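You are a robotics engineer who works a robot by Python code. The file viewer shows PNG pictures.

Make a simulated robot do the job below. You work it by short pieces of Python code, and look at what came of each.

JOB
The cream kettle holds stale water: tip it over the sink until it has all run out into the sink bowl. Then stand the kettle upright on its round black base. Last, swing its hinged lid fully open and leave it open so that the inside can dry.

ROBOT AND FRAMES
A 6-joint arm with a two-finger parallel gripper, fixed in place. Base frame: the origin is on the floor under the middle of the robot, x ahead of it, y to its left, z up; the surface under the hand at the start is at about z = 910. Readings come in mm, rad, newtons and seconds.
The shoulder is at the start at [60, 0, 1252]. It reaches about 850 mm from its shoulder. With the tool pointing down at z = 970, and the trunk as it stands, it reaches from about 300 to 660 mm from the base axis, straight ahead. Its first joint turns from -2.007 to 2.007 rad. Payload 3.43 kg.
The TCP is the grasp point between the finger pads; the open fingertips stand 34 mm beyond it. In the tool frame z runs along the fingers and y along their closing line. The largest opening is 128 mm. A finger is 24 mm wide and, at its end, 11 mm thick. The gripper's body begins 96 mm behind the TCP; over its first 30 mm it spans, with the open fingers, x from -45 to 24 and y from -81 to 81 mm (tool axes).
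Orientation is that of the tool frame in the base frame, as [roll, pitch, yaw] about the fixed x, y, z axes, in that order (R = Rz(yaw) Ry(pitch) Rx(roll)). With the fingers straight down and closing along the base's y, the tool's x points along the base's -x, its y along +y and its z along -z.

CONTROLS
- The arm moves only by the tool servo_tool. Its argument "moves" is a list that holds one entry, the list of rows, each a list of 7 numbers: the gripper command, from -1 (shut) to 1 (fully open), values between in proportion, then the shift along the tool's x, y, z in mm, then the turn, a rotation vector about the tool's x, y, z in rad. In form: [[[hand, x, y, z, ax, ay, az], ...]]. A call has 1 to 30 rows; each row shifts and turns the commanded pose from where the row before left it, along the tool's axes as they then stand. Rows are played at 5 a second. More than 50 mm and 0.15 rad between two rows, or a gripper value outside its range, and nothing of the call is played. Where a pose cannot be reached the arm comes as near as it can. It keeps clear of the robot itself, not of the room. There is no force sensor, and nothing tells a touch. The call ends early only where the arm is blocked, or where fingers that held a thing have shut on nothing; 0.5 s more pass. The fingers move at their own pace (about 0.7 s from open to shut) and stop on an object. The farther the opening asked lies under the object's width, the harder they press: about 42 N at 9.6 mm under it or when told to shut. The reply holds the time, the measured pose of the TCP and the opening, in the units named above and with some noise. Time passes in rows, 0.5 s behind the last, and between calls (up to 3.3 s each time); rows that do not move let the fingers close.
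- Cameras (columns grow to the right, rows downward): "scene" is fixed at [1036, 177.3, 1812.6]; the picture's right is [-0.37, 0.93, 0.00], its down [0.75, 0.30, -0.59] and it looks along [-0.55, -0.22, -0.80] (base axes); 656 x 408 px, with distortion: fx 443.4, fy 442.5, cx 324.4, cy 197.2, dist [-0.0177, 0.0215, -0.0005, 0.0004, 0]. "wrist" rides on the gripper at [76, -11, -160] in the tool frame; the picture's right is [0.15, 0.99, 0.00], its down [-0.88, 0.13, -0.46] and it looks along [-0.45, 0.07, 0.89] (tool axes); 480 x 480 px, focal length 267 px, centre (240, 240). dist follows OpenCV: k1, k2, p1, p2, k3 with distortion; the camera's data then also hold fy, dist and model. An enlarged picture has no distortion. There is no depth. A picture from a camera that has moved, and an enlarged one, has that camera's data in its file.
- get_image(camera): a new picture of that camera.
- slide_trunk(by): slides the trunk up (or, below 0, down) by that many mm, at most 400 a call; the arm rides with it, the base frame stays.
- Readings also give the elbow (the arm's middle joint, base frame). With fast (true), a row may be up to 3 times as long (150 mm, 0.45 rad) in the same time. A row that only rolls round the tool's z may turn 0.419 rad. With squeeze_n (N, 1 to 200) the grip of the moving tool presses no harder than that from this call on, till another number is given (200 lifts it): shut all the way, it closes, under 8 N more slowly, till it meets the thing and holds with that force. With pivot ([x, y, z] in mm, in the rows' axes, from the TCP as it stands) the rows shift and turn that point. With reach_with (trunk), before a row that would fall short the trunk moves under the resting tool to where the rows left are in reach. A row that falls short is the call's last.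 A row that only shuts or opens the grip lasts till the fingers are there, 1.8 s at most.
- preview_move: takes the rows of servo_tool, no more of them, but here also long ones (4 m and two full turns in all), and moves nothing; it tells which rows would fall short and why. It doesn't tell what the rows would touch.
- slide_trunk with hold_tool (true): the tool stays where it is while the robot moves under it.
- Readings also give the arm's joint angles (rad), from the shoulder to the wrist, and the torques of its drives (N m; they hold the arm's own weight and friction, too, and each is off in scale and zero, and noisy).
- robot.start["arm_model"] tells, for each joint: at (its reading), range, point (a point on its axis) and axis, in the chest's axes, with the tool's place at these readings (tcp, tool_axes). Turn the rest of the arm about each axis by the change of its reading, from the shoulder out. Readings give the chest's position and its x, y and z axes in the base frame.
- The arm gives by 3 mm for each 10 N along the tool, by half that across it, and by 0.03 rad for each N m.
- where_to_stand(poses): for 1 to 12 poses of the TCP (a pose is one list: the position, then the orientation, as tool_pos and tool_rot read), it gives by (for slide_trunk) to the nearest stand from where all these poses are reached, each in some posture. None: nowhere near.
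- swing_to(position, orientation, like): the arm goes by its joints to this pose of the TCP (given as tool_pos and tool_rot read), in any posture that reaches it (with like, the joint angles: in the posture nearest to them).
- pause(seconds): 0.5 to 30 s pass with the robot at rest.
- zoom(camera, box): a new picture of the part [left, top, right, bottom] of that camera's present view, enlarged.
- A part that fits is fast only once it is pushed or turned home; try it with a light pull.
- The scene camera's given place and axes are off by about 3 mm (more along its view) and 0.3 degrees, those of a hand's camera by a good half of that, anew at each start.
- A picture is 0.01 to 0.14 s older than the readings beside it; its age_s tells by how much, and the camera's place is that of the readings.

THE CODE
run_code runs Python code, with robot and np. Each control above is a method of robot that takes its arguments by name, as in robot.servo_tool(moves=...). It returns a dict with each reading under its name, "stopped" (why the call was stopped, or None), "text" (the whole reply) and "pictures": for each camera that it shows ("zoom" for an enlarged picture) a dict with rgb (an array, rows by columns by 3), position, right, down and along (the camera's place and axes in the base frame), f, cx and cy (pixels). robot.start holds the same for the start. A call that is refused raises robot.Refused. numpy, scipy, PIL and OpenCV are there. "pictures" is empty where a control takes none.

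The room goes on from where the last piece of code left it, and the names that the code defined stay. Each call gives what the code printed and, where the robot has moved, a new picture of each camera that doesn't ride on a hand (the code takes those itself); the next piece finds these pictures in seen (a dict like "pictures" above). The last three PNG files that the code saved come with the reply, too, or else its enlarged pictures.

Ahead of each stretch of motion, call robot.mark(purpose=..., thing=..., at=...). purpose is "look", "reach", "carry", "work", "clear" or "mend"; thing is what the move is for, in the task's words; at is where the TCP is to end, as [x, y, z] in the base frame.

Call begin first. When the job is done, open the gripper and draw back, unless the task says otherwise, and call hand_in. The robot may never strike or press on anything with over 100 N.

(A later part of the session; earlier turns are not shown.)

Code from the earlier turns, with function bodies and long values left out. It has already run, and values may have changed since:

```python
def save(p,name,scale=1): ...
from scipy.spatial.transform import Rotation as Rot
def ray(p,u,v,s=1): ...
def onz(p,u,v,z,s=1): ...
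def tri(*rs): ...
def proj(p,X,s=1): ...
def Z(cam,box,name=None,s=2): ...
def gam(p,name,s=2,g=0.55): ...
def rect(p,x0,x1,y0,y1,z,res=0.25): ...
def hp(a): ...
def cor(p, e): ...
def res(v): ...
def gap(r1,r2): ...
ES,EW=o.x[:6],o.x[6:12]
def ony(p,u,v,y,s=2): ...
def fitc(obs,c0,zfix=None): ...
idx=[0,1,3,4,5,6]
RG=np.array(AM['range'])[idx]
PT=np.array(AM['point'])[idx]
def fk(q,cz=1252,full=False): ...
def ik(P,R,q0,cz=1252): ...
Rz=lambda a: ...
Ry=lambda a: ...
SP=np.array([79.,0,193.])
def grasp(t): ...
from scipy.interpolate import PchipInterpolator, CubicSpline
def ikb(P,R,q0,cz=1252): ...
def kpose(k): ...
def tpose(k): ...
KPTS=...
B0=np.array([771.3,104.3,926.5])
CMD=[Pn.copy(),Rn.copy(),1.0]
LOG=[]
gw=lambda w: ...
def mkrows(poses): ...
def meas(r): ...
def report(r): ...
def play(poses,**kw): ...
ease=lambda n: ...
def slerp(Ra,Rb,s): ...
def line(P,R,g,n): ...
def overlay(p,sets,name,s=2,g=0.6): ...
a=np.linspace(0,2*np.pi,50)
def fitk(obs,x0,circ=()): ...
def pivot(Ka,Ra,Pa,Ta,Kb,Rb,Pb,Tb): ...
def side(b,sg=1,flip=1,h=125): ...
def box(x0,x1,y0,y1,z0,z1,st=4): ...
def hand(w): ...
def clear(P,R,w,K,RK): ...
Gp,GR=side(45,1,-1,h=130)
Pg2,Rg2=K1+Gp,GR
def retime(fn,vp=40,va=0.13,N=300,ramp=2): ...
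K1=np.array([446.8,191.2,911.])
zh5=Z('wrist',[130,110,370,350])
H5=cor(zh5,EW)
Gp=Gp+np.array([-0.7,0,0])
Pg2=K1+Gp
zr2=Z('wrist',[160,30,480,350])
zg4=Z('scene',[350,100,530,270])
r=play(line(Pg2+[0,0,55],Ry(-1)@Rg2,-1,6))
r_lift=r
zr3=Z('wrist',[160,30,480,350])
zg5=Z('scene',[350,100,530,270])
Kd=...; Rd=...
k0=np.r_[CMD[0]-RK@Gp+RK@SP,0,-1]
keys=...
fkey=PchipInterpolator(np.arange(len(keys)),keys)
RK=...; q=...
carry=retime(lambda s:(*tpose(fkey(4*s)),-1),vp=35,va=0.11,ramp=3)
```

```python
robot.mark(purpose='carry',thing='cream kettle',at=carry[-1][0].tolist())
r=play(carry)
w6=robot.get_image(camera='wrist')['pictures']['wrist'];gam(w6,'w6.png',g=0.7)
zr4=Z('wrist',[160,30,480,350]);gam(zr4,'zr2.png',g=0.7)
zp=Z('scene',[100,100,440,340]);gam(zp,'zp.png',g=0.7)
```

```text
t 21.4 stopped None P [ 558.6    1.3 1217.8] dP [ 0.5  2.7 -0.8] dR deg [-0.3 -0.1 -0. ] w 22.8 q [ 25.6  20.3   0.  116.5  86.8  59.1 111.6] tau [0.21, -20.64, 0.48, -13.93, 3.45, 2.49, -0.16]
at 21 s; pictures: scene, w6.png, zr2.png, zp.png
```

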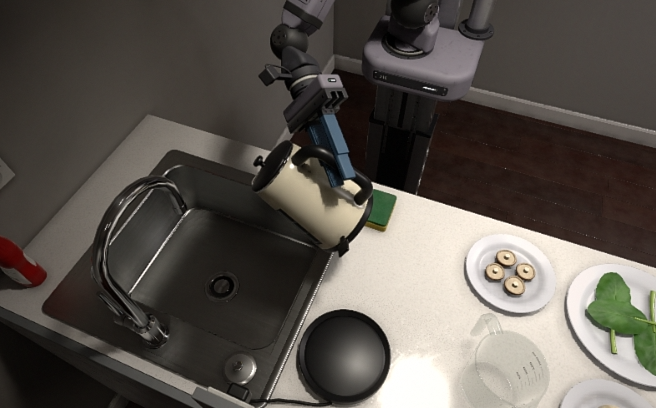

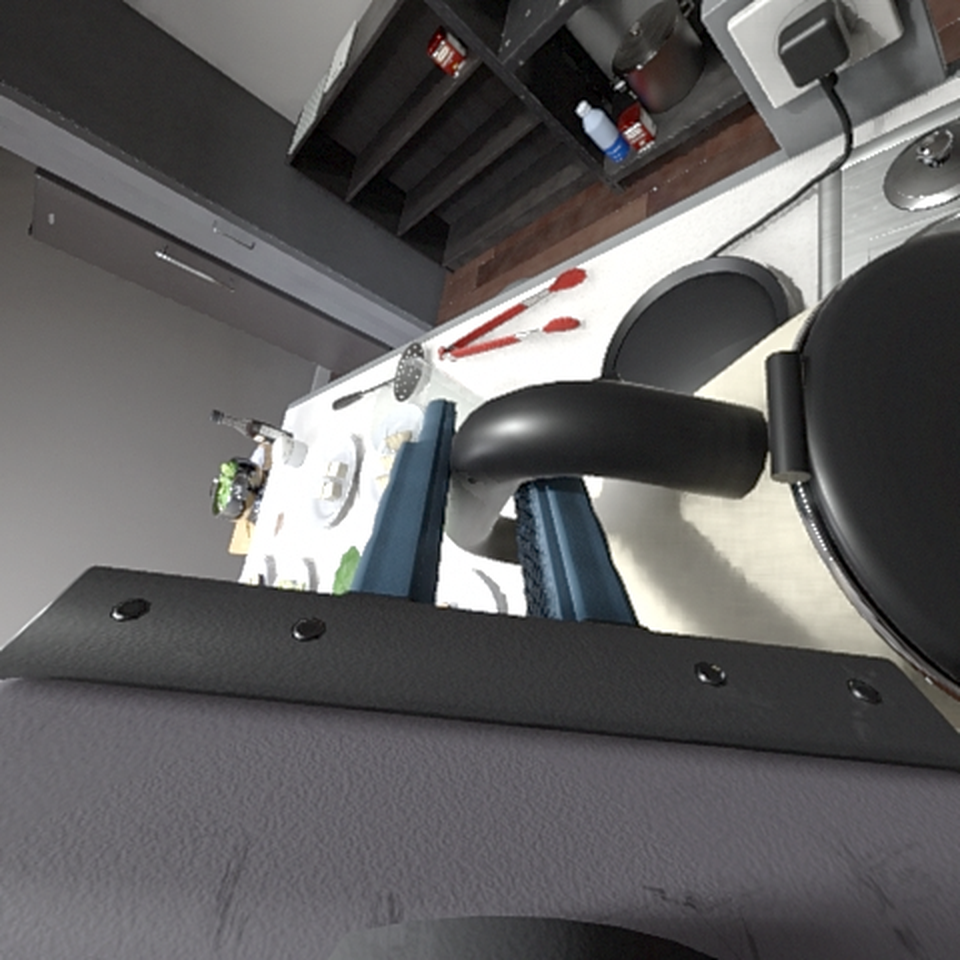

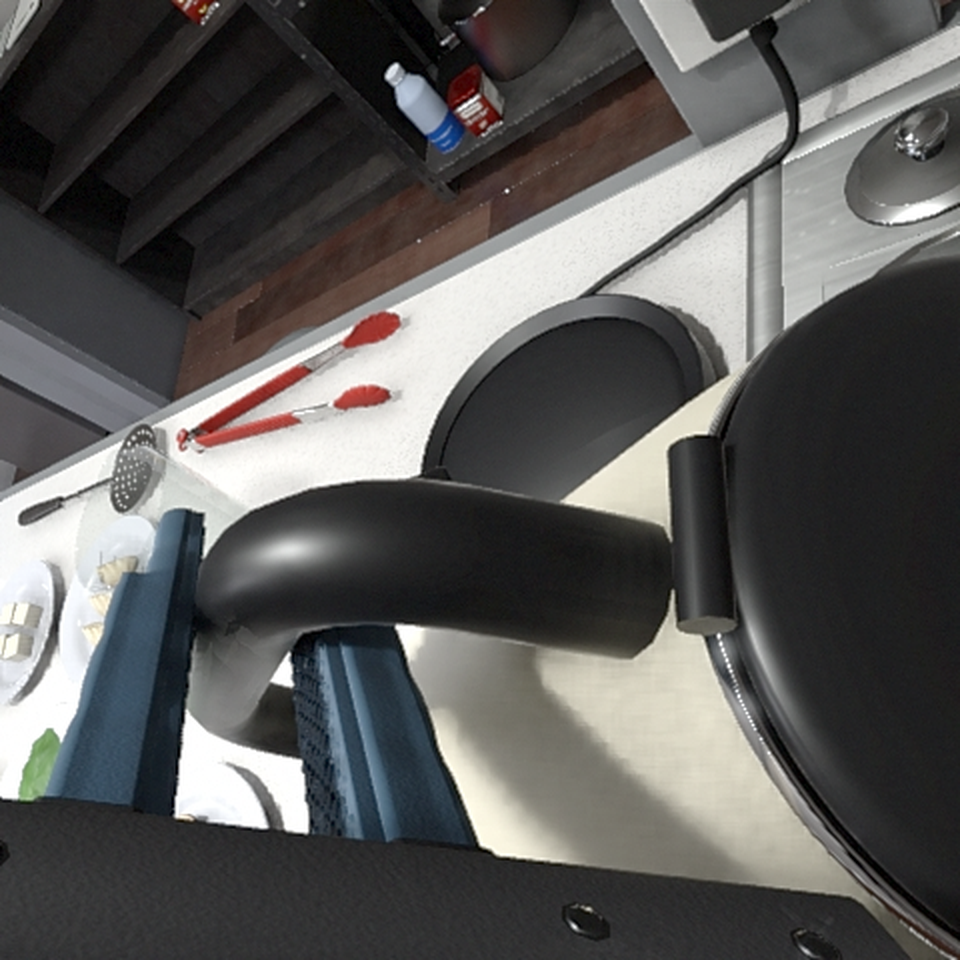

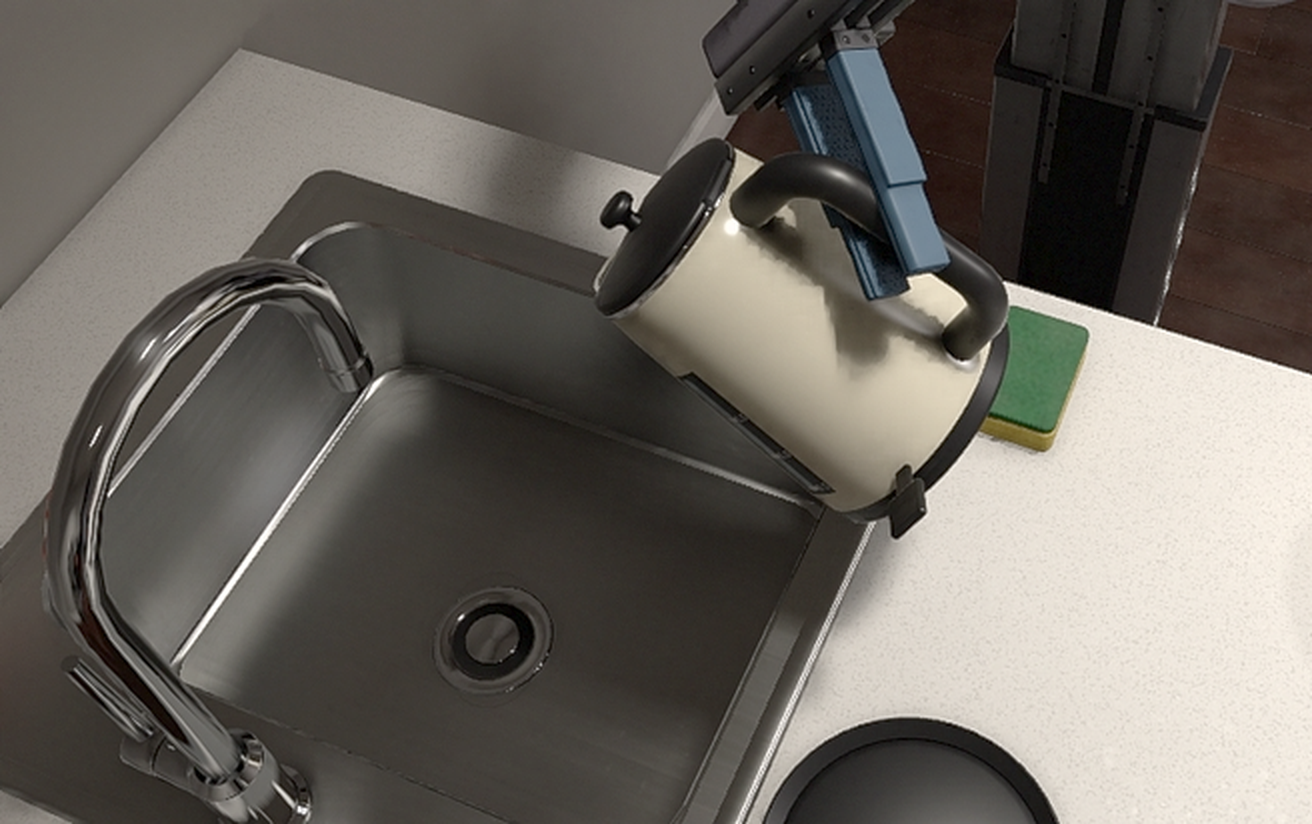

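```python
sg_=np.linspace(2,8,601);thg=fkey(sg_)[:,4]
kth=lambda th: fkey(np.interp(th,thg,sg_))
ths=[57,60.5,64,67,69.5]+list(np.linspace(71.2,92,17))
ps=[(*tpose(kth(t)),-1) for t in ths]
robot.mark(purpose='work',thing='cream kettle',at=tpose(keys[-1])[0].tolist())
r=play(ps)
zp=Z('scene',[100,100,440,340]);gam(zp,'zp.png',g=0.7)
w7=robot.get_image(camera='wrist')['pictures']['wrist'];gam(w7,'w6.png',g=0.7)
```

```text
t 26.1 stopped None P [ 572.8 -117.  1215. ] dP [-0.  -0.8  0.1] dR deg [-0.3 -0.2  0. ] w 22.8 q [ 41.4  45.9   0.   97.9  93.7  88.9 127.2] tau [-0.09, -23.62, 0.62, -8.28, 3.83, 3.37, 0.44]
at 27 s; pictures: scene, zp.png, w6.png
```

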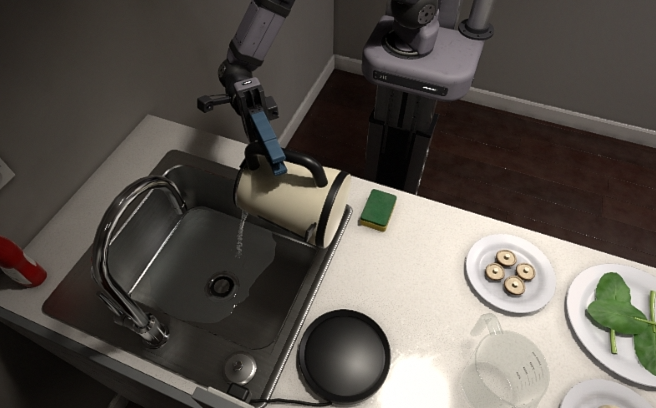

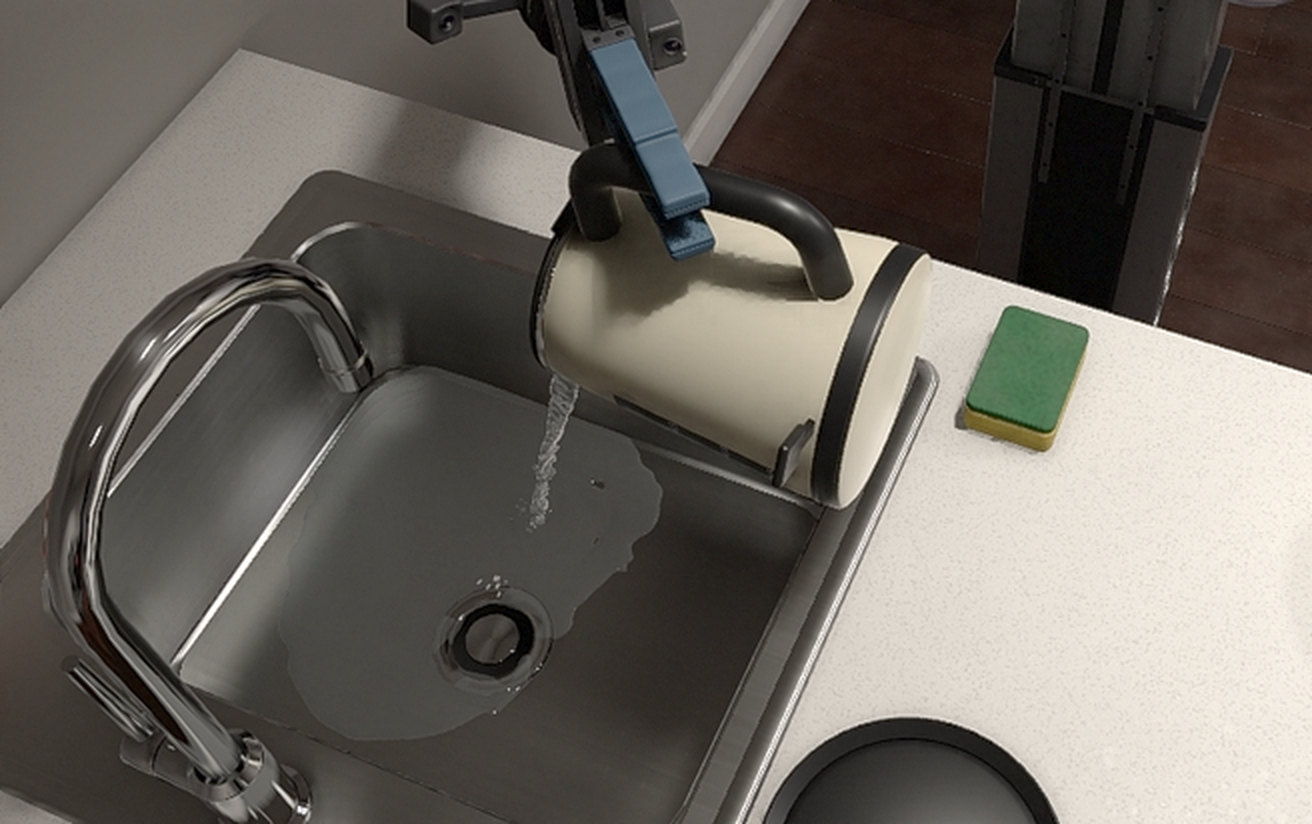

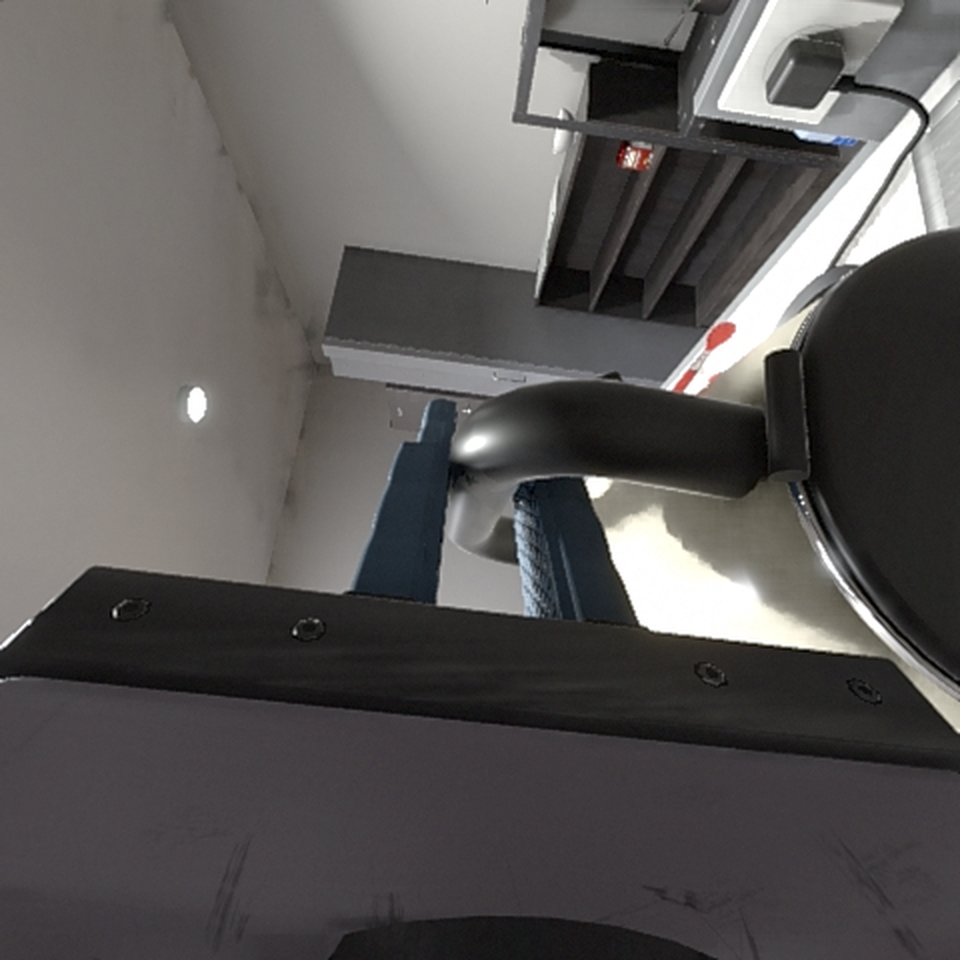

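```python
ths=[93.3,95,97,99,101,103.5,106,109,112,115,117.5,119.2,120]
r=play([(*tpose(kth(t)),-1) for t in ths])
zp=Z('scene',[100,100,440,340]);gam(zp,'zp.png',g=0.7)
r=robot.pause(seconds=1.5);report(r)
zp2=Z('scene',[130,130,340,270]);gam(zp2,'zp2.png',g=0.6)
w7=robot.get_image(camera='wrist')['pictures']['wrist'];gam(w7,'w6.png',g=0.7)
```

```text
t 32.9 stopped None P [ 572.3 -218.1 1211.6] dP [-0.5  0.2 -0.1] dR deg [-0.3  0.  -0.4] w 22.7 q [ 48.   65.7   0.   76.4 103.9 105.3 151.4] tau [0.22, -24.97, 0.59, -7.31, 3.23, 2.58, 0.61]
t 34.4 stopped None P [ 572.5 -218.3 1211.6] dP [-0.3  0.  -0.1] dR deg [0.1 0.1 0.1] w 22.7 q [ 48.   66.    0.   75.9 103.9 105.4 152. ] tau [0.05, -24.74, 0.41, -7.78, 3.28, 2.62, 0.66]
at 34 s; pictures: scene, zp.png, zp2.png, w6.png
```

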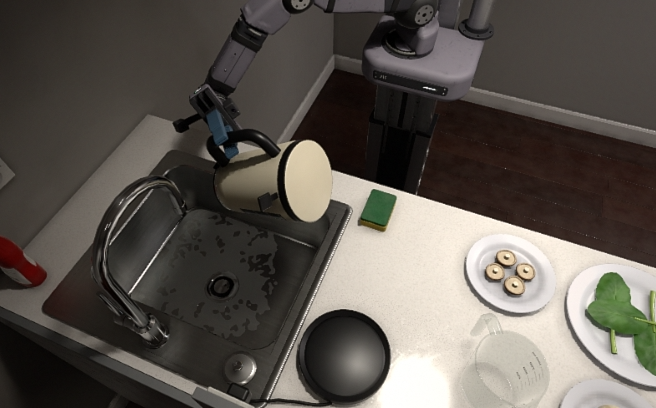

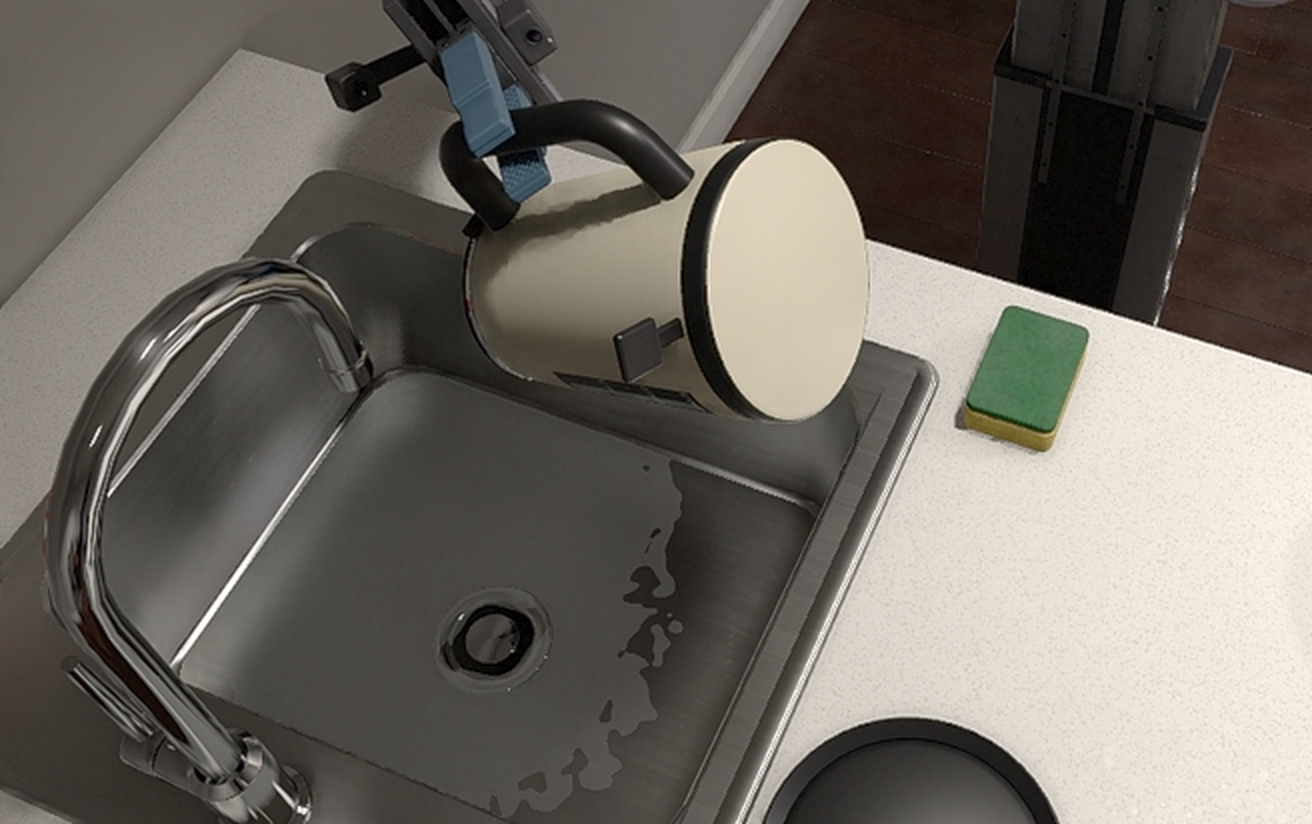

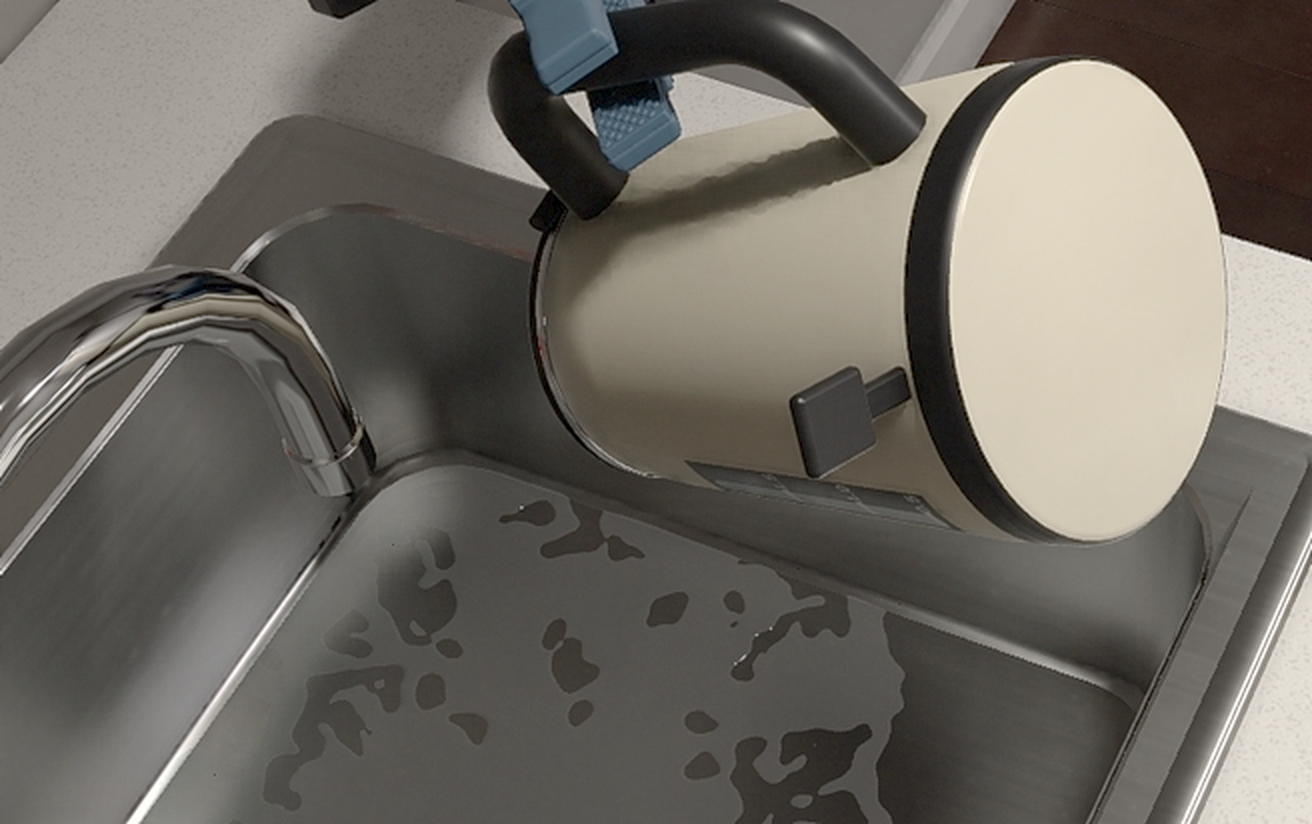

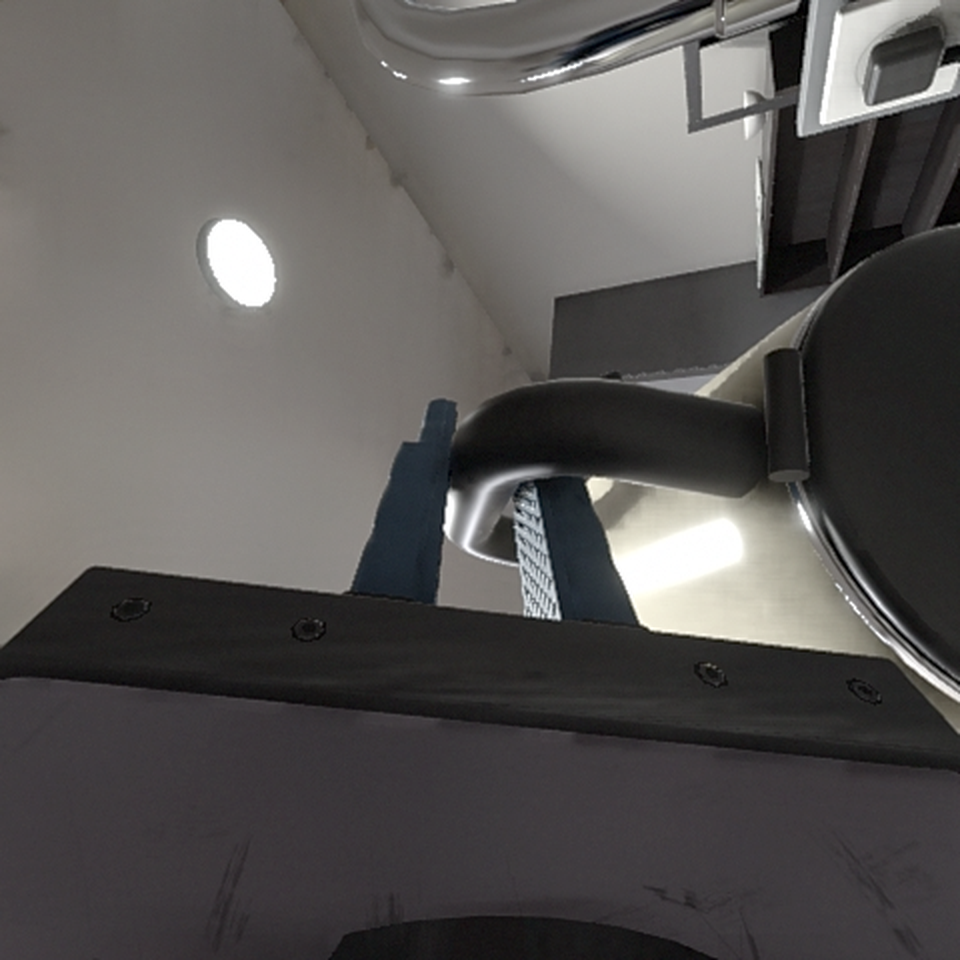

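```python
psiB=-65
kB=np.r_[B0+[0,0,28]+Rz(psiB)@Ry(1)@SP+Rz(psiB)@np.array([-4,0,-3]),psiB,1]
keys2=np.array([keys[8],[570,-172,1020,-90,92],[572,-165,1095,-84,55],[600,-130,1152,-76,25],[695,-50,1170,-69,6],kB])
fk2=PchipInterpolator(np.arange(len(keys2)),keys2);q=np.array(LOG[-1]['joint angles'])[idx]
for s in np.arange(0,5.01,.5):
    k=fk2(s);P,R=tpose(k);q,e=ikb(P,R,q);K,RK=kpose(k);W=KPTS@RK.T+K;pts=fk(q,1252,True)[2]
    Hh=np.vstack(hand(24))@R.T+P;A=np.vstack([W,Hh])
    print(k.round(),P.round(),np.degrees(q).round(),round(e),'low',W[W[:,2].argmin()].round(),'tap',np.hypot(A[:,0]-690,A[:,1]+266).min().round(),'cup',np.hypot(A[:,0]-714,A[:,1]-380).min().round())
HG=np.array([-61.6,0,198.3]);KN=np.array([12.2,0,218.5])
def lidpose(ang,K,RK,b=45,m=7,e=7):
    G=side(b,1,-1)[1];p=KN-G@np.array([-12+e,0,34-m]);L=Ry(-ang)
    return K+RK@(HG+L@(p-HG)),RK@L@G
for b in (45,50):
  qq=q.copy()
  for ang in range(0,121,15):
    P,R=lidpose(ang,B0,Rz(psiB),b);qq,e=ikb(P,R,qq);print(b,ang,P.round(),np.degrees(qq).round(),round(e),clear(P,R,23,B0,Rz(psiB)))
back=retime(lambda s:(*tpose(fk2(5*s)),-1),vp=42,va=0.135,ramp=3);print(len(back))
```

```text
[ 570. -175. 1005.  -90.  120.] [ 573. -218. 1212.] [ 48.  66.  75. 104. 105. 152.] 0 low [ 570. -175. 1005.] tap 75.0 cup 407.0
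[ 570. -174. 1009.  -90.  107.] [ 573. -170. 1221.] [ 45.  56.  87.  98.  99. 140.] 0 low [ 570. -174. 1009.] tap 88.0 cup 387.0
[ 570. -172. 1020.  -90.   92.] [ 573. -113. 1223.] [ 41.  45.  98.  94.  89. 128.] 0 low [ 570. -172. 1020.] tap 107.0 cup 368.0
[ 571. -169. 1053.  -88.   74.] [ 569.  -50. 1227.] [ 34.  32. 108.  90.  75. 119.] 0 low [564.  16. 999.] tap 130.0 cup 339.0
[ 572. -165. 1095.  -84.   55.] [ 557.    3. 1222.] [ 25.  21. 116.  86.  60. 113.] 0 low [555.  -7. 985.] tap 147.0 cup 316.0
[ 581. -152. 1128.  -80.   39.] [ 550.   43. 1203.] [ 16.  15. 120.  84.  45. 106.] 0 low [560. -32. 978.] tap 158.0 cup 302.0
[ 600. -130. 1152.  -76.   25.] [ 552.   74. 1177.] [  7.  14. 122.  85.  32.  98.] 0 low [580. -50. 978.] tap 163.0 cup 290.0
[ 640.  -94. 1164.  -72.   14.] [ 579.  107. 1148.] [ -2.  20. 118.  91.  21.  87.] 0 low [626. -50. 977.] tap 179.0 cup 263.0
[ 695.  -50. 1170.  -69.    6.] [ 624.  144. 1126.] [ -9.  29. 107.  89.  13.  86.] 0 low [687. -30. 978.] tap 216.0 cup 212.0
[ 748.   -9. 1163.  -67.    3.] [ 670.  179. 1106.] [-13.  39.  93.  70.  10. 105.] 0 low [744.  -0. 970.] tap 260.0 cup 167.0
[ 804.   33. 1143.  -65.    1.] [ 722.  217. 1081.] [-16.  52.  74.  38.  12. 137.] 0 low [803.  37. 950.] tap 304.0 cup 130.0
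45 0 [ 762.   87. 1168.] [ -1.  49.  62.  34.  31. 133.] 0 [ 46.   4. 141.  91.]
45 15 [ 757.   99. 1185.] [ -7.  43.  70.   7.  20. 150.] 0 [ 51.  16. 137. 103.]
45 30 [ 749.  115. 1199.] [-12.  41.  73. -24.  18. 172.] 14 [ 55.  27. 131. 112.]
45 45 [ 740.  134. 1207.] [-15.  41.  70. -36.  24. 172.] 44 [ 59.  36. 124. 118.]
45 60 [ 731.  154. 1210.] [-21.  45.  62. -48.  35. 172.] 70 [ 61.  42. 114. 121.]
45 75 [ 722.  174. 1207.] [-33.  77.  14. -67.  67. 172.] 80 [ 61.  45. 105. 124.]
45 90 [ 713.  192. 1199.] [-36.  83.  14. -81.  70. 172.] 85 [ 58.  45.  94. 125.]
45 105 [ 706.  208. 1185.] [-39.  89.  14. -96.  73. 172.] 86 [ 47.  47.  82. 120.]
45 120 [ 700.  221. 1167.] [ -39.   96.   14. -110.   77.  172.] 85 [ 34.  48.  72. 110.]
50 0 [ 764.   88. 1169.] [ -2.  52.  53.  23.  40. 144.] 0 [ 46.   4. 143.  96.]
50 15 [ 758.  100. 1186.] [ -8.  46.  62.  -1.  30. 158.] 0 [ 51.  16. 139. 108.]
50 30 [ 751.  116. 1200.] [-13.  44.  66. -24.  28. 172.] 14 [ 55.  27. 133. 117.]
50 45 [ 742.  135. 1208.] [-18.  45.  61. -36.  35. 172.] 42 [ 59.  36. 124. 122.]
50 60 [ 732.  156. 1211.] [-28.  73.  14. -53.  66. 172.] 61 [ 61.  42. 114. 125.]
50 75 [ 723.  176. 1207.] [-33.  77.  14. -67.  69. 172.] 69 [ 61.  45. 104. 127.]
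50 90 [ 714.  194. 1199.] [-37.  83.  14. -82.  72. 172.] 75 [ 58.  45.  92. 129.]
50 105 [ 707.  210. 1185.] [-39.  89.  14. -96.  75. 172.] 78 [ 46.  47.  79. 123.]
50 120 [ 701.  222. 1167.] [ -40.   96.   14. -111.   79.  172.] 78 [ 33.  48.  68. 112.]
25
at 34 s; pictures: none, as the robot has not moved
```

```python
def lidpose(ang,K,RK,b=45,phi=0,flip=-1,m=7,e=7):
    G=Rz(phi)@side(b,1,flip)[1];p=KN-G@np.array([flip*(12-e),0,34-m]);L=Ry(-ang)
    return K+RK@(HG+L@(p-HG)),RK@L@G
# closed-form arm (elbow up, joint 5 positive)
L1=np.linalg.norm(PT[2]-PT[1]);L2=np.linalg.norm(PT[4]-PT[2])
def ikc(P,R,cz=1252):
    W=P-251*R[:,2]-[60,0,cz];az=np.arctan2(W[1],W[0]);r=np.hypot(*W[:2]);d=np.linalg.norm(W)
    if d>L1+L2-1: return None,d
    bend=np.pi-np.arccos((L1**2+L2**2-d*d)/(2*L1*L2));el=np.arctan2(W[2],r)+np.arccos((L1**2+d*d-L2**2)/(2*L1*d))
    fe=el-bend;F=Rot.from_euler('ZY',[az,-fe]).as_matrix()
    Mx=F.T@R@np.array([[0,0,1],[0,1,0],[-1,0,0.]]).T
    a,bb,c=Rot.from_matrix(Mx).as_euler('XYX')
    return np.degrees([-az,np.pi/2-el-0.1173,bend+0.232,a,bb+0.115*np.cos(a),c]),d
print(ikc(*tpose(kB)),ikc(*lidpose(15,B0,Rz(-65))))
def ikn(P,R,cz=1252):
    q0,d=ikc(P,R,cz)
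    if q0 is None: return None,d
    q,e=ik(P,R,np.radians(q0),cz);q=(q+np.pi)%(2*np.pi)-np.pi
    return np.degrees(q),d
out=[]
for psi in (-95,-80,-50,-35,-20,-10):
  RK=Rz(psi);qa,da=ikn(B0+RK@Gp,RK@GR);qb,db=ikn(B0+RK@(Gp-70*GR[:,2]),RK@GR)
  for phi in (30,0,-30,-60,-90):
    for b in (30,45,55):
      for flip in (1,-1):
        c=[ikc(*lidpose(a_,B0,RK,b,phi,flip)) for a_ in range(0,116,19)]
        if any(x[1]>588 for x in c): continue
        Q=np.array([x[0] for x in c])
        if np.abs(np.diff(Q,axis=0)).max()>70: continue
        Q=np.array([ikn(*lidpose(a_,B0,RK,b,phi,flip))[0] for a_ in range(0,116,19)])
        if (Q<np.degrees(RG[:,0])+4).any() or (Q>np.degrees(RG[:,1])-4).any() or np.abs(np.diff(Q,axis=0)).max()>70: continue
        print(psi,phi,b,flip,'place',qa[3:].round(),qb[3:].round(),'d',round(max(x[1] for x in c)),'minJ5',Q[:,4].min().round(),Q[0,3:].round(),Q[-1].round())
```

```text
(array([-15.5,  51.9,  74. ,  25. ,  23.7, 150. ]), np.float64(521.2147108187877)) (array([ -7.2,  43.1,  70.2,   5.3,  33. , 152.2]), np.float64(530.9212263459074))
-80 30 30 1 place [ -29.   15. -144.] [ -41.   12. -131.] d 579 minJ5 19.0 [  78.   40. -102.] [-38.  68.  47. -89.  65. -14.]
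-50 -30 55 1 place [71. 22. 88.] [72. 24. 85.] d 583 minJ5 28.0 [ 3. 46. -4.] [ -30.   82.   67. -147.  101.   80.]
-20 -30 30 -1 place [56. 54. 73.] [54. 59. 73.] d 544 minJ5 38.0 [76. 40. 81.] [  3.  79.  76. 138. 109. -78.]
-10 -30 30 -1 place [50. 66. 71.] [48. 72. 72.] d 577 minJ5 47.0 [67. 53. 87.] [  8.  83.  65. 128. 110. -67.]
at 34 s; pictures: none, as the robot has not moved
```

```python
for psi in (-38,-32,-26):
  RK=Rz(psi);qa,da=ikn(B0+RK@Gp,RK@GR)
  for phi in (0,-10):
    for b in (18,24,30):
        PS=[lidpose(a_,B0,RK,b,phi,-1) for a_ in range(0,121,15)]
        c=[ikn(*p) for p in PS]
        if any(x[1]>595 for x in c): continue
        Q=np.array([x[0] for x in c])
        print(psi,phi,b,'place',qa[3:].round(),'d',round(max(x[1] for x in c)),'minJ5',Q[:,4].min().round(),'maxJ4',np.abs(Q[:,3]).max().round(),Q[0,3:].round(),Q[-1].round(),'wrist',(PS[-1][0]-251*PS[-1][1][:,2]).round(),clear(*PS[-1],23,B0,RK))
```

```text
-38 0 18 place [67. 34. 80.] d 570 minJ5 49.0 maxJ4 146.0 [85. 58. 68.] [  -2.   53.  107.  146.   82. -107.] wrist [ 456.   17. 1133.] [39. 49. 97. 94.]
-38 0 24 place [67. 34. 80.] d 575 minJ5 41.0 maxJ4 156.0 [76. 57. 77.] [  -6.   54.  108.  156.   86. -110.] wrist [ 445.   40. 1120.] [38. 48. 92. 98.]
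-38 0 30 place [67. 34. 80.] d 583 minJ5 33.0 maxJ4 167.0 [66. 56. 87.] [ -10.   56.  108.  165.   89. -112.] wrist [ 435.   64. 1107.] [ 37.  48.  86. 102.]
-38 -10 18 place [67. 34. 80.] d 532 minJ5 46.0 maxJ4 147.0 [98. 48. 57.] [  -1.   61.   98.  142.   91. -104.] wrist [ 477.    6. 1094.] [33. 49. 82. 74.]
-38 -10 24 place [67. 34. 80.] d 539 minJ5 40.0 maxJ4 157.0 [87. 44. 68.] [  -4.   62.  100.  151.   94. -106.] wrist [ 464.   29. 1082.] [32. 49. 76. 79.]
-38 -10 30 place [67. 34. 80.] d 549 minJ5 31.0 maxJ4 167.0 [74. 42. 81.] [  -8.   64.  101.  160.   98. -107.] wrist [ 454.   55. 1071.] [32. 49. 70. 83.]
-32 -10 18 place [64. 41. 77.] d 555 minJ5 51.0 maxJ4 137.0 [90. 54. 64.] [  3.  62.  95. 133.  92. -99.] wrist [ 489.  -24. 1094.] [33. 49. 82. 74.]
-32 -10 24 place [64. 41. 77.] d 560 minJ5 45.0 maxJ4 146.0 [80. 51. 74.] [   0.   63.   98.  141.   95. -102.] wrist [ 474.   -2. 1082.] [32. 49. 76. 79.]
-32 -10 30 place [64. 41. 77.] d 569 minJ5 37.0 maxJ4 156.0 [69. 50. 85.] [  -3.   64.  100.  150.   98. -104.] wrist [ 461.   22. 1071.] [32. 49. 70. 83.]
-26 -10 18 place [60. 47. 75.] d 579 minJ5 57.0 maxJ4 128.0 [82. 61. 71.] [  7.  64.  90. 124.  93. -94.] wrist [ 504.  -53. 1094.] [33. 49. 82. 74.]
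-26 -10 24 place [60. 47. 75.] d 584 minJ5 50.0 maxJ4 136.0 [73. 59. 80.] [  4.  64.  94. 132.  96. -98.] wrist [ 486.  -33. 1082.] [32. 49. 76. 79.]
-26 -10 30 place [60. 47. 75.] d 591 minJ5 43.0 maxJ4 145.0 [64. 60. 90.] [   1.   65.   97.  141.   99. -100.] wrist [ 471.  -10. 1071.] [32. 49. 70. 83.]
at 34 s; pictures: none, as the robot has not moved
```

```python
psiB=-38;RB=Rz(psiB)
kB=np.r_[B0+[0,0,30]+RB@Ry(1)@SP+RB@np.array([-4,0,-3]),psiB,1]
keys2=np.array([keys[8],[570,-172,1020,-90,92],[575,-162,1095,-82,55],[612,-120,1152,-68,25],[715,-30,1170,-52,6],kB])
fk2=PchipInterpolator(np.arange(len(keys2)),keys2);q=np.array(LOG[-1]['joint angles'])[idx]
back=retime(lambda s:(*tpose(fk2(5*s)),-1),vp=42,va=0.135,ramp=3);print(len(back))
ok=True
for P,R,g in back:
    q,e=ikb(P,R,q);RK=R@GR.T;K=P-RK@Gp;W=KPTS@RK.T+K;A=np.vstack([W,np.vstack(hand(24))@R.T+P])
    tap=np.hypot(A[:,0]-690,A[:,1]+266).min();ok&=(e<.5)&(tap>65)&(W[:,2].min()>948)&(q[4]>.3)
print(ok,np.degrees(q))
pv=robot.preview_move(moves=[mkrows(back)])['text'];print(pv)
if ok and 'every row' in pv:
    robot.mark(purpose='carry',thing='cream kettle',at=(back[-1][0]-[0,0,30]).tolist())
    r=play(back)
    zr5=Z('wrist',[160,30,480,350]);gam(zr5,'zr2.png',g=0.7)
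    zb1=Z('scene',[260,260,470,408]);gam(zb1,'zb1.png',g=0.6)
```

```text
26
True [-4.6 49.7 77.9 62.6 36.6 85.7]
every row is in reach
t 40.7 stopped None P [ 675.2  183.8 1081.8] dP [-0.6  1.3 -1. ] dR deg [ 0.2  0.4 -0.1] w 22.7 q [-4.5 49.6  0.  78.3 63.  36.7 85.5] tau [-0.04, -26.52, 0.47, -13.92, 1.26, -0.29, -0.61]
at 41 s; pictures: scene, zr2.png, zb1.png
```

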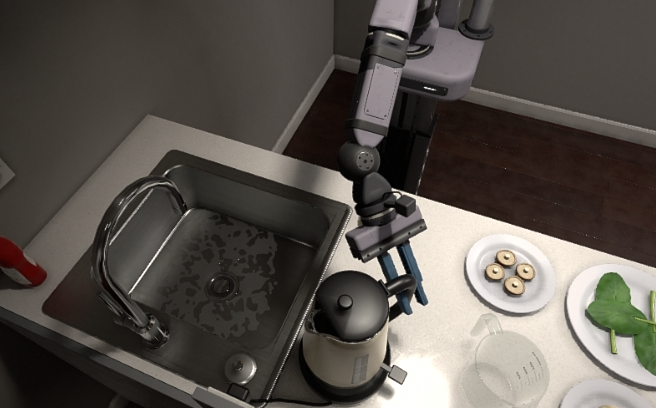

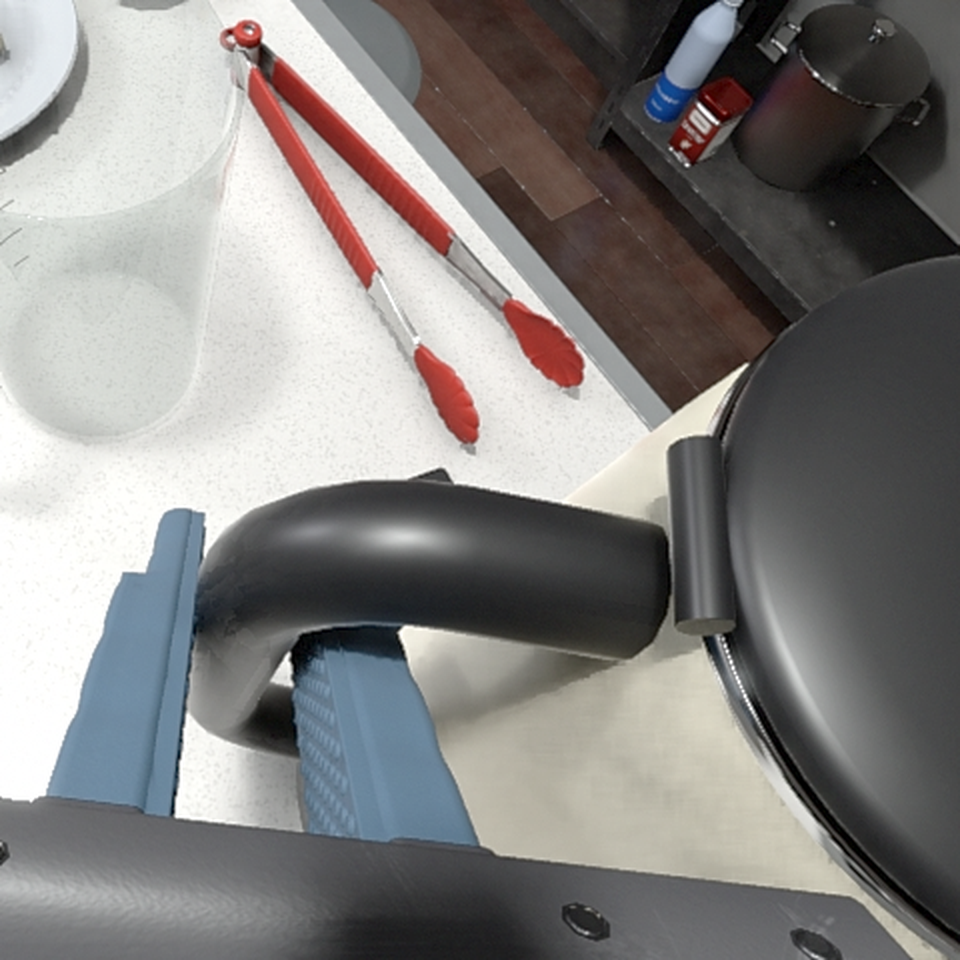

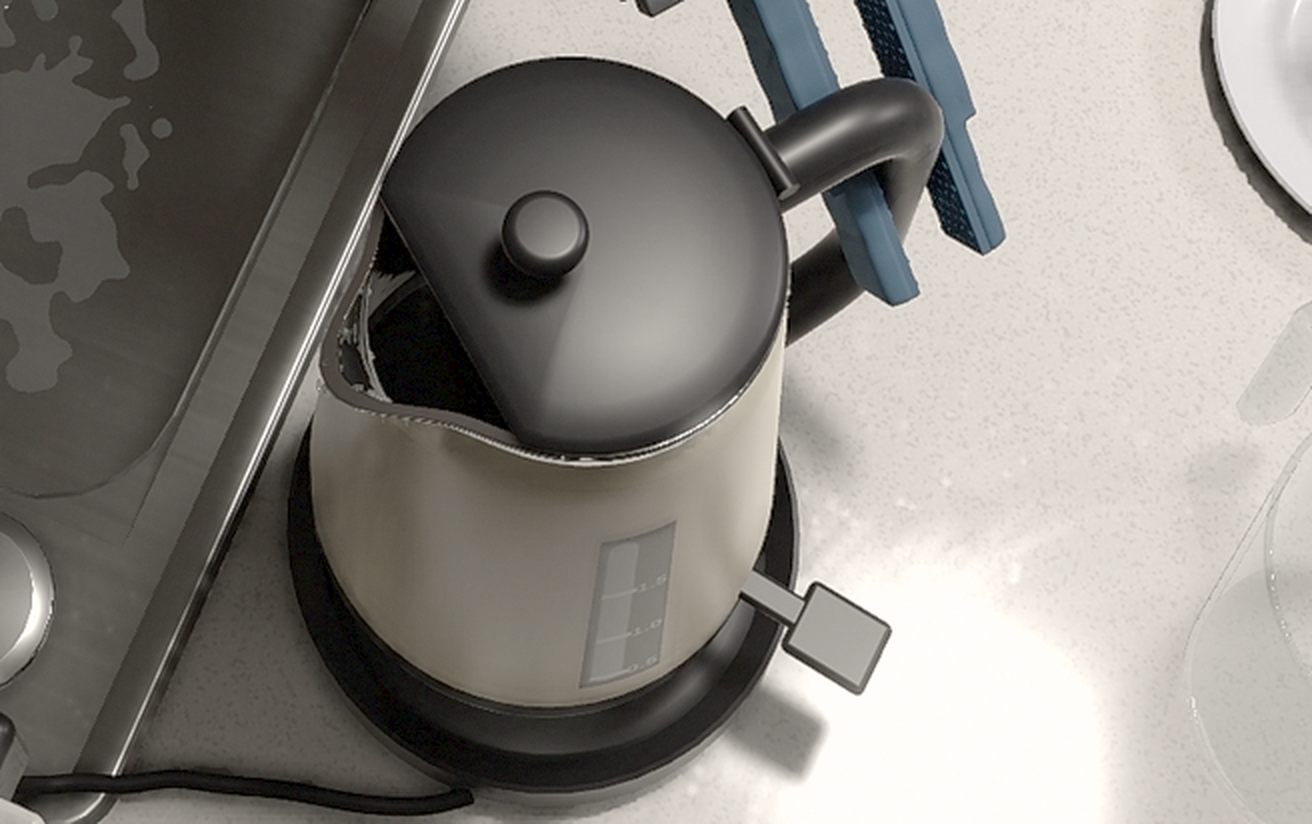

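```python
SB=cor(zb1,ES)
Ke,Re=fitk([(SB,{'knobtop':(546,231),'hingeR':(738,111),'hingeL':(788,190),'spout':(325,385),'lidcR':(381,194),'lidcL':(522,445),'sw1':(891,630),'sw2':(818,582),'sw3':(860,694)})],[771,104,956,0,0,-.66],
 circ=[(SB,15.2,77.8,[(530,707),(430,677),(630,694),(700,645),(360,612)]),(SB,198.5,58.4,[(565,57),(450,97),(690,96),(785,270),(720,410),(600,455)])])
Pm,Rm=meas(LOG[-1]);Pl,Rl=meas(r_lift)
Rk=Rm@Rl.T@Rd;print('by arm',Pm+Rm@Rl.T@(Kd-Pl),Rot.from_matrix(Rk).as_euler('ZYX',degrees=True))
overlay(SB,[(KPTS@Re.T+Ke,(0,255,0)),(np.c_[88.4*np.cos(a),88.4*np.sin(a),0*a+7.4]+B0,(255,0,0))],'o.png')
```

```text
K [767.4 100.3 957.1] yaw,tip,roll [-39.8  -1.7  -0.5] maxres 1.7
by arm [770.4 103.7 955. ] [-38.3  -1.4  -0.1]
at 41 s; pictures: o.png
```

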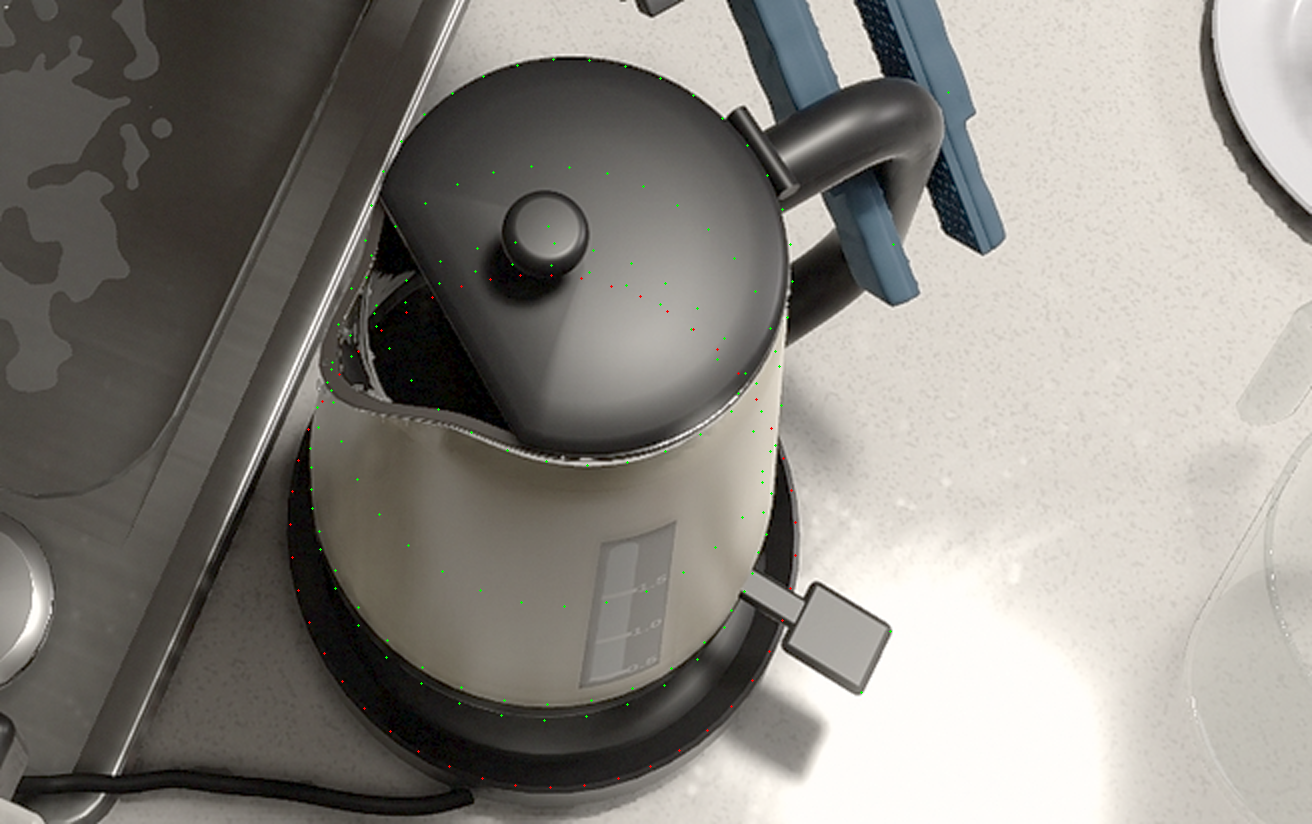

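```python
Rt=Rot.from_euler('ZYX',[-39.8,-0.3,-0.1],degrees=True).as_matrix();D=Rt@Re.T
Pt=np.array([771.3,104.1,926.3])+D@(CMD[0]-Ke);Rtt=D@CMD[1];print(Pt)
ps=[]
for s,u in zip(ease(6),[.3,.7,1,1,1,1]):
    P=CMD[0]+(Pt-CMD[0])*u;P[2]=CMD[0][2]+(Pt[2]-CMD[0][2])*s;ps.append((P,slerp(CMD[1],Rtt,u),-1))
robot.mark(purpose='carry',thing='cream kettle',at=Pt.tolist())
r=play(ps)
zb2=Z('scene',[260,260,470,408]);gam(zb2,'zb1.png',g=0.5)
```

```text
[ 681.5  183.8 1054.9]
t 43.0 stopped None P [ 682.5  183.1 1055.1] dP [ 1.  -0.7  0.2] dR deg [-0.2 -0.1  0. ] w 22.7 q [-4.2 54.3  0.  75.1 65.3 36.9 83.1] tau [-0.11, -27.39, 0.39, -13.51, 1.52, -0.13, -0.73]
at 43 s; pictures: scene, zb1.png
```

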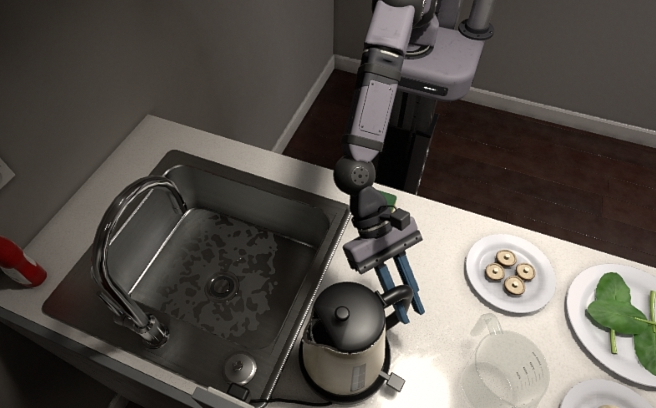

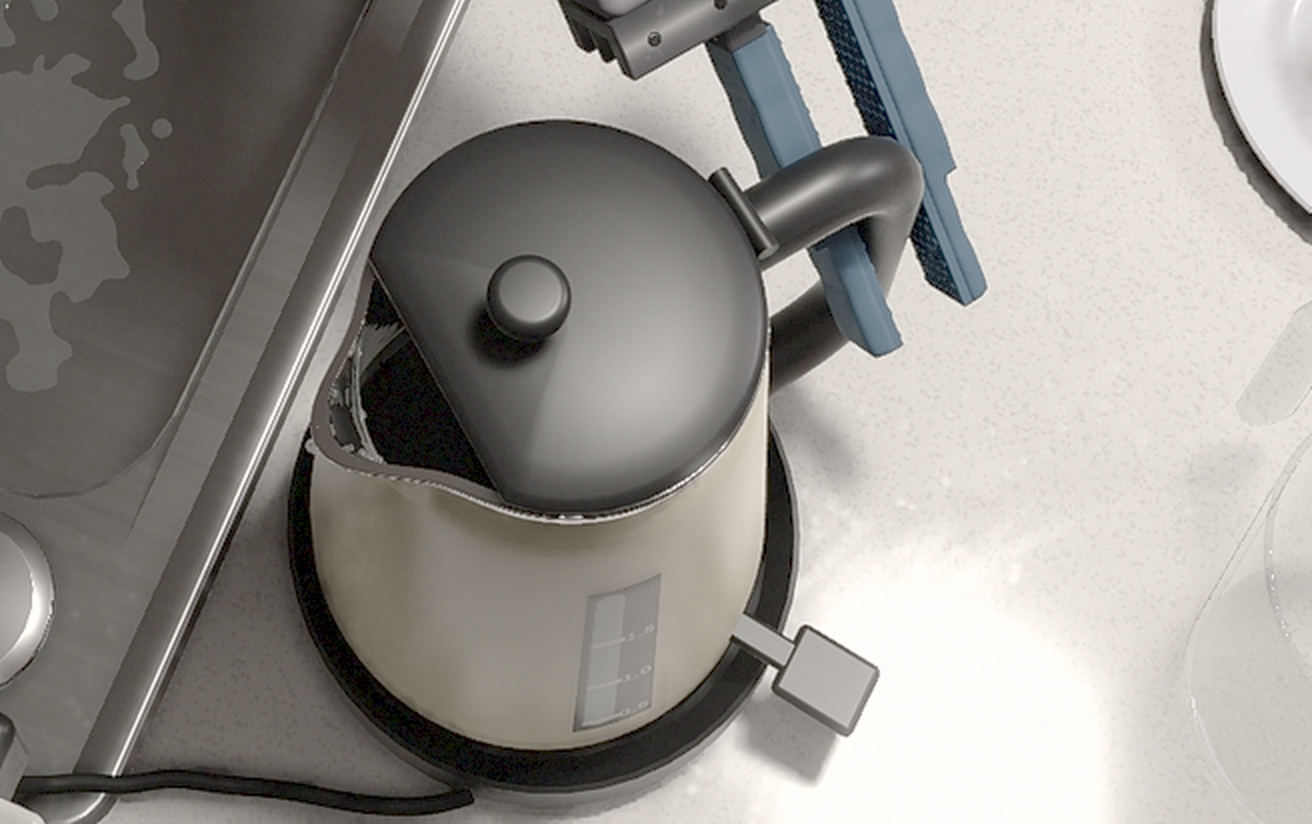

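```python
SB=cor(zb2,ES)
Kf,Rf=fitk([(SB,{'knobtop':(529,294),'hingeR':(720,173),'hingeL':(767,251),'spout':(314,447),'lidcR':(368,258),'lidcL':(506,503),'sw1':(879,673),'sw2':(806,625),'sw3':(848,736)})],[771,104,926,0,0,-.66],
 circ=[(SB,15.2,77.8,[(530,749),(430,722),(630,733),(700,681),(360,660)]),(SB,198.5,58.4,[(552,120),(765,320),(590,511)])])
robot.mark(purpose='carry',thing='cream kettle',at=(Pt-[0,0,3]).tolist())
r=play(line(Pt-[0,0,3],Rtt,-1,2))
```

```text
K [774.4 102.  931.5] yaw,tip,roll [-39.8  -0.9  -0.2] maxres 1.6
t 43.8 stopped None P [ 682.8  182.9 1053.5] dP [ 1.3 -0.9  1.6] dR deg [-0.1 -0.1  0.1] w 22.7 q [-4.2 54.6  0.  74.7 65.1 37.  83.4] tau [0.58, -25.58, 0.4, -12.45, 1.14, -0.1, -0.61]
at 44 s; pictures: scene
```

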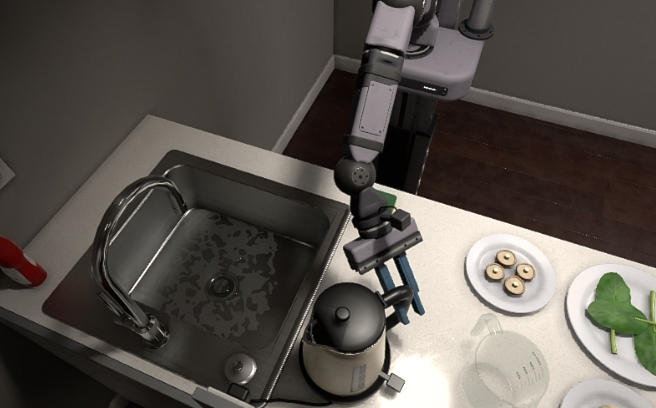

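```python
Pt2=CMD[0]+[-1.5,1.7,-2.5]
robot.mark(purpose='carry',thing='cream kettle',at=Pt2.tolist())
r=play(line(Pt2,Rtt,-1,2))
zb3=Z('scene',[260,260,470,408]);gam(zb3,'zb1.png',g=0.5)
```

```text
t 44.4 stopped None P [ 681.5  184.6 1051.7] dP [ 1.5 -0.9  2.3] dR deg [-0.5 -0.7 -0.1] w 22.7 q [-4.5 54.3  0.  75.7 66.3 36.  81.8] tau [-0.88, -23.02, 0.38, -8.81, 0.61, 0.21, -0.24]
at 44 s; pictures: scene, zb1.png
```

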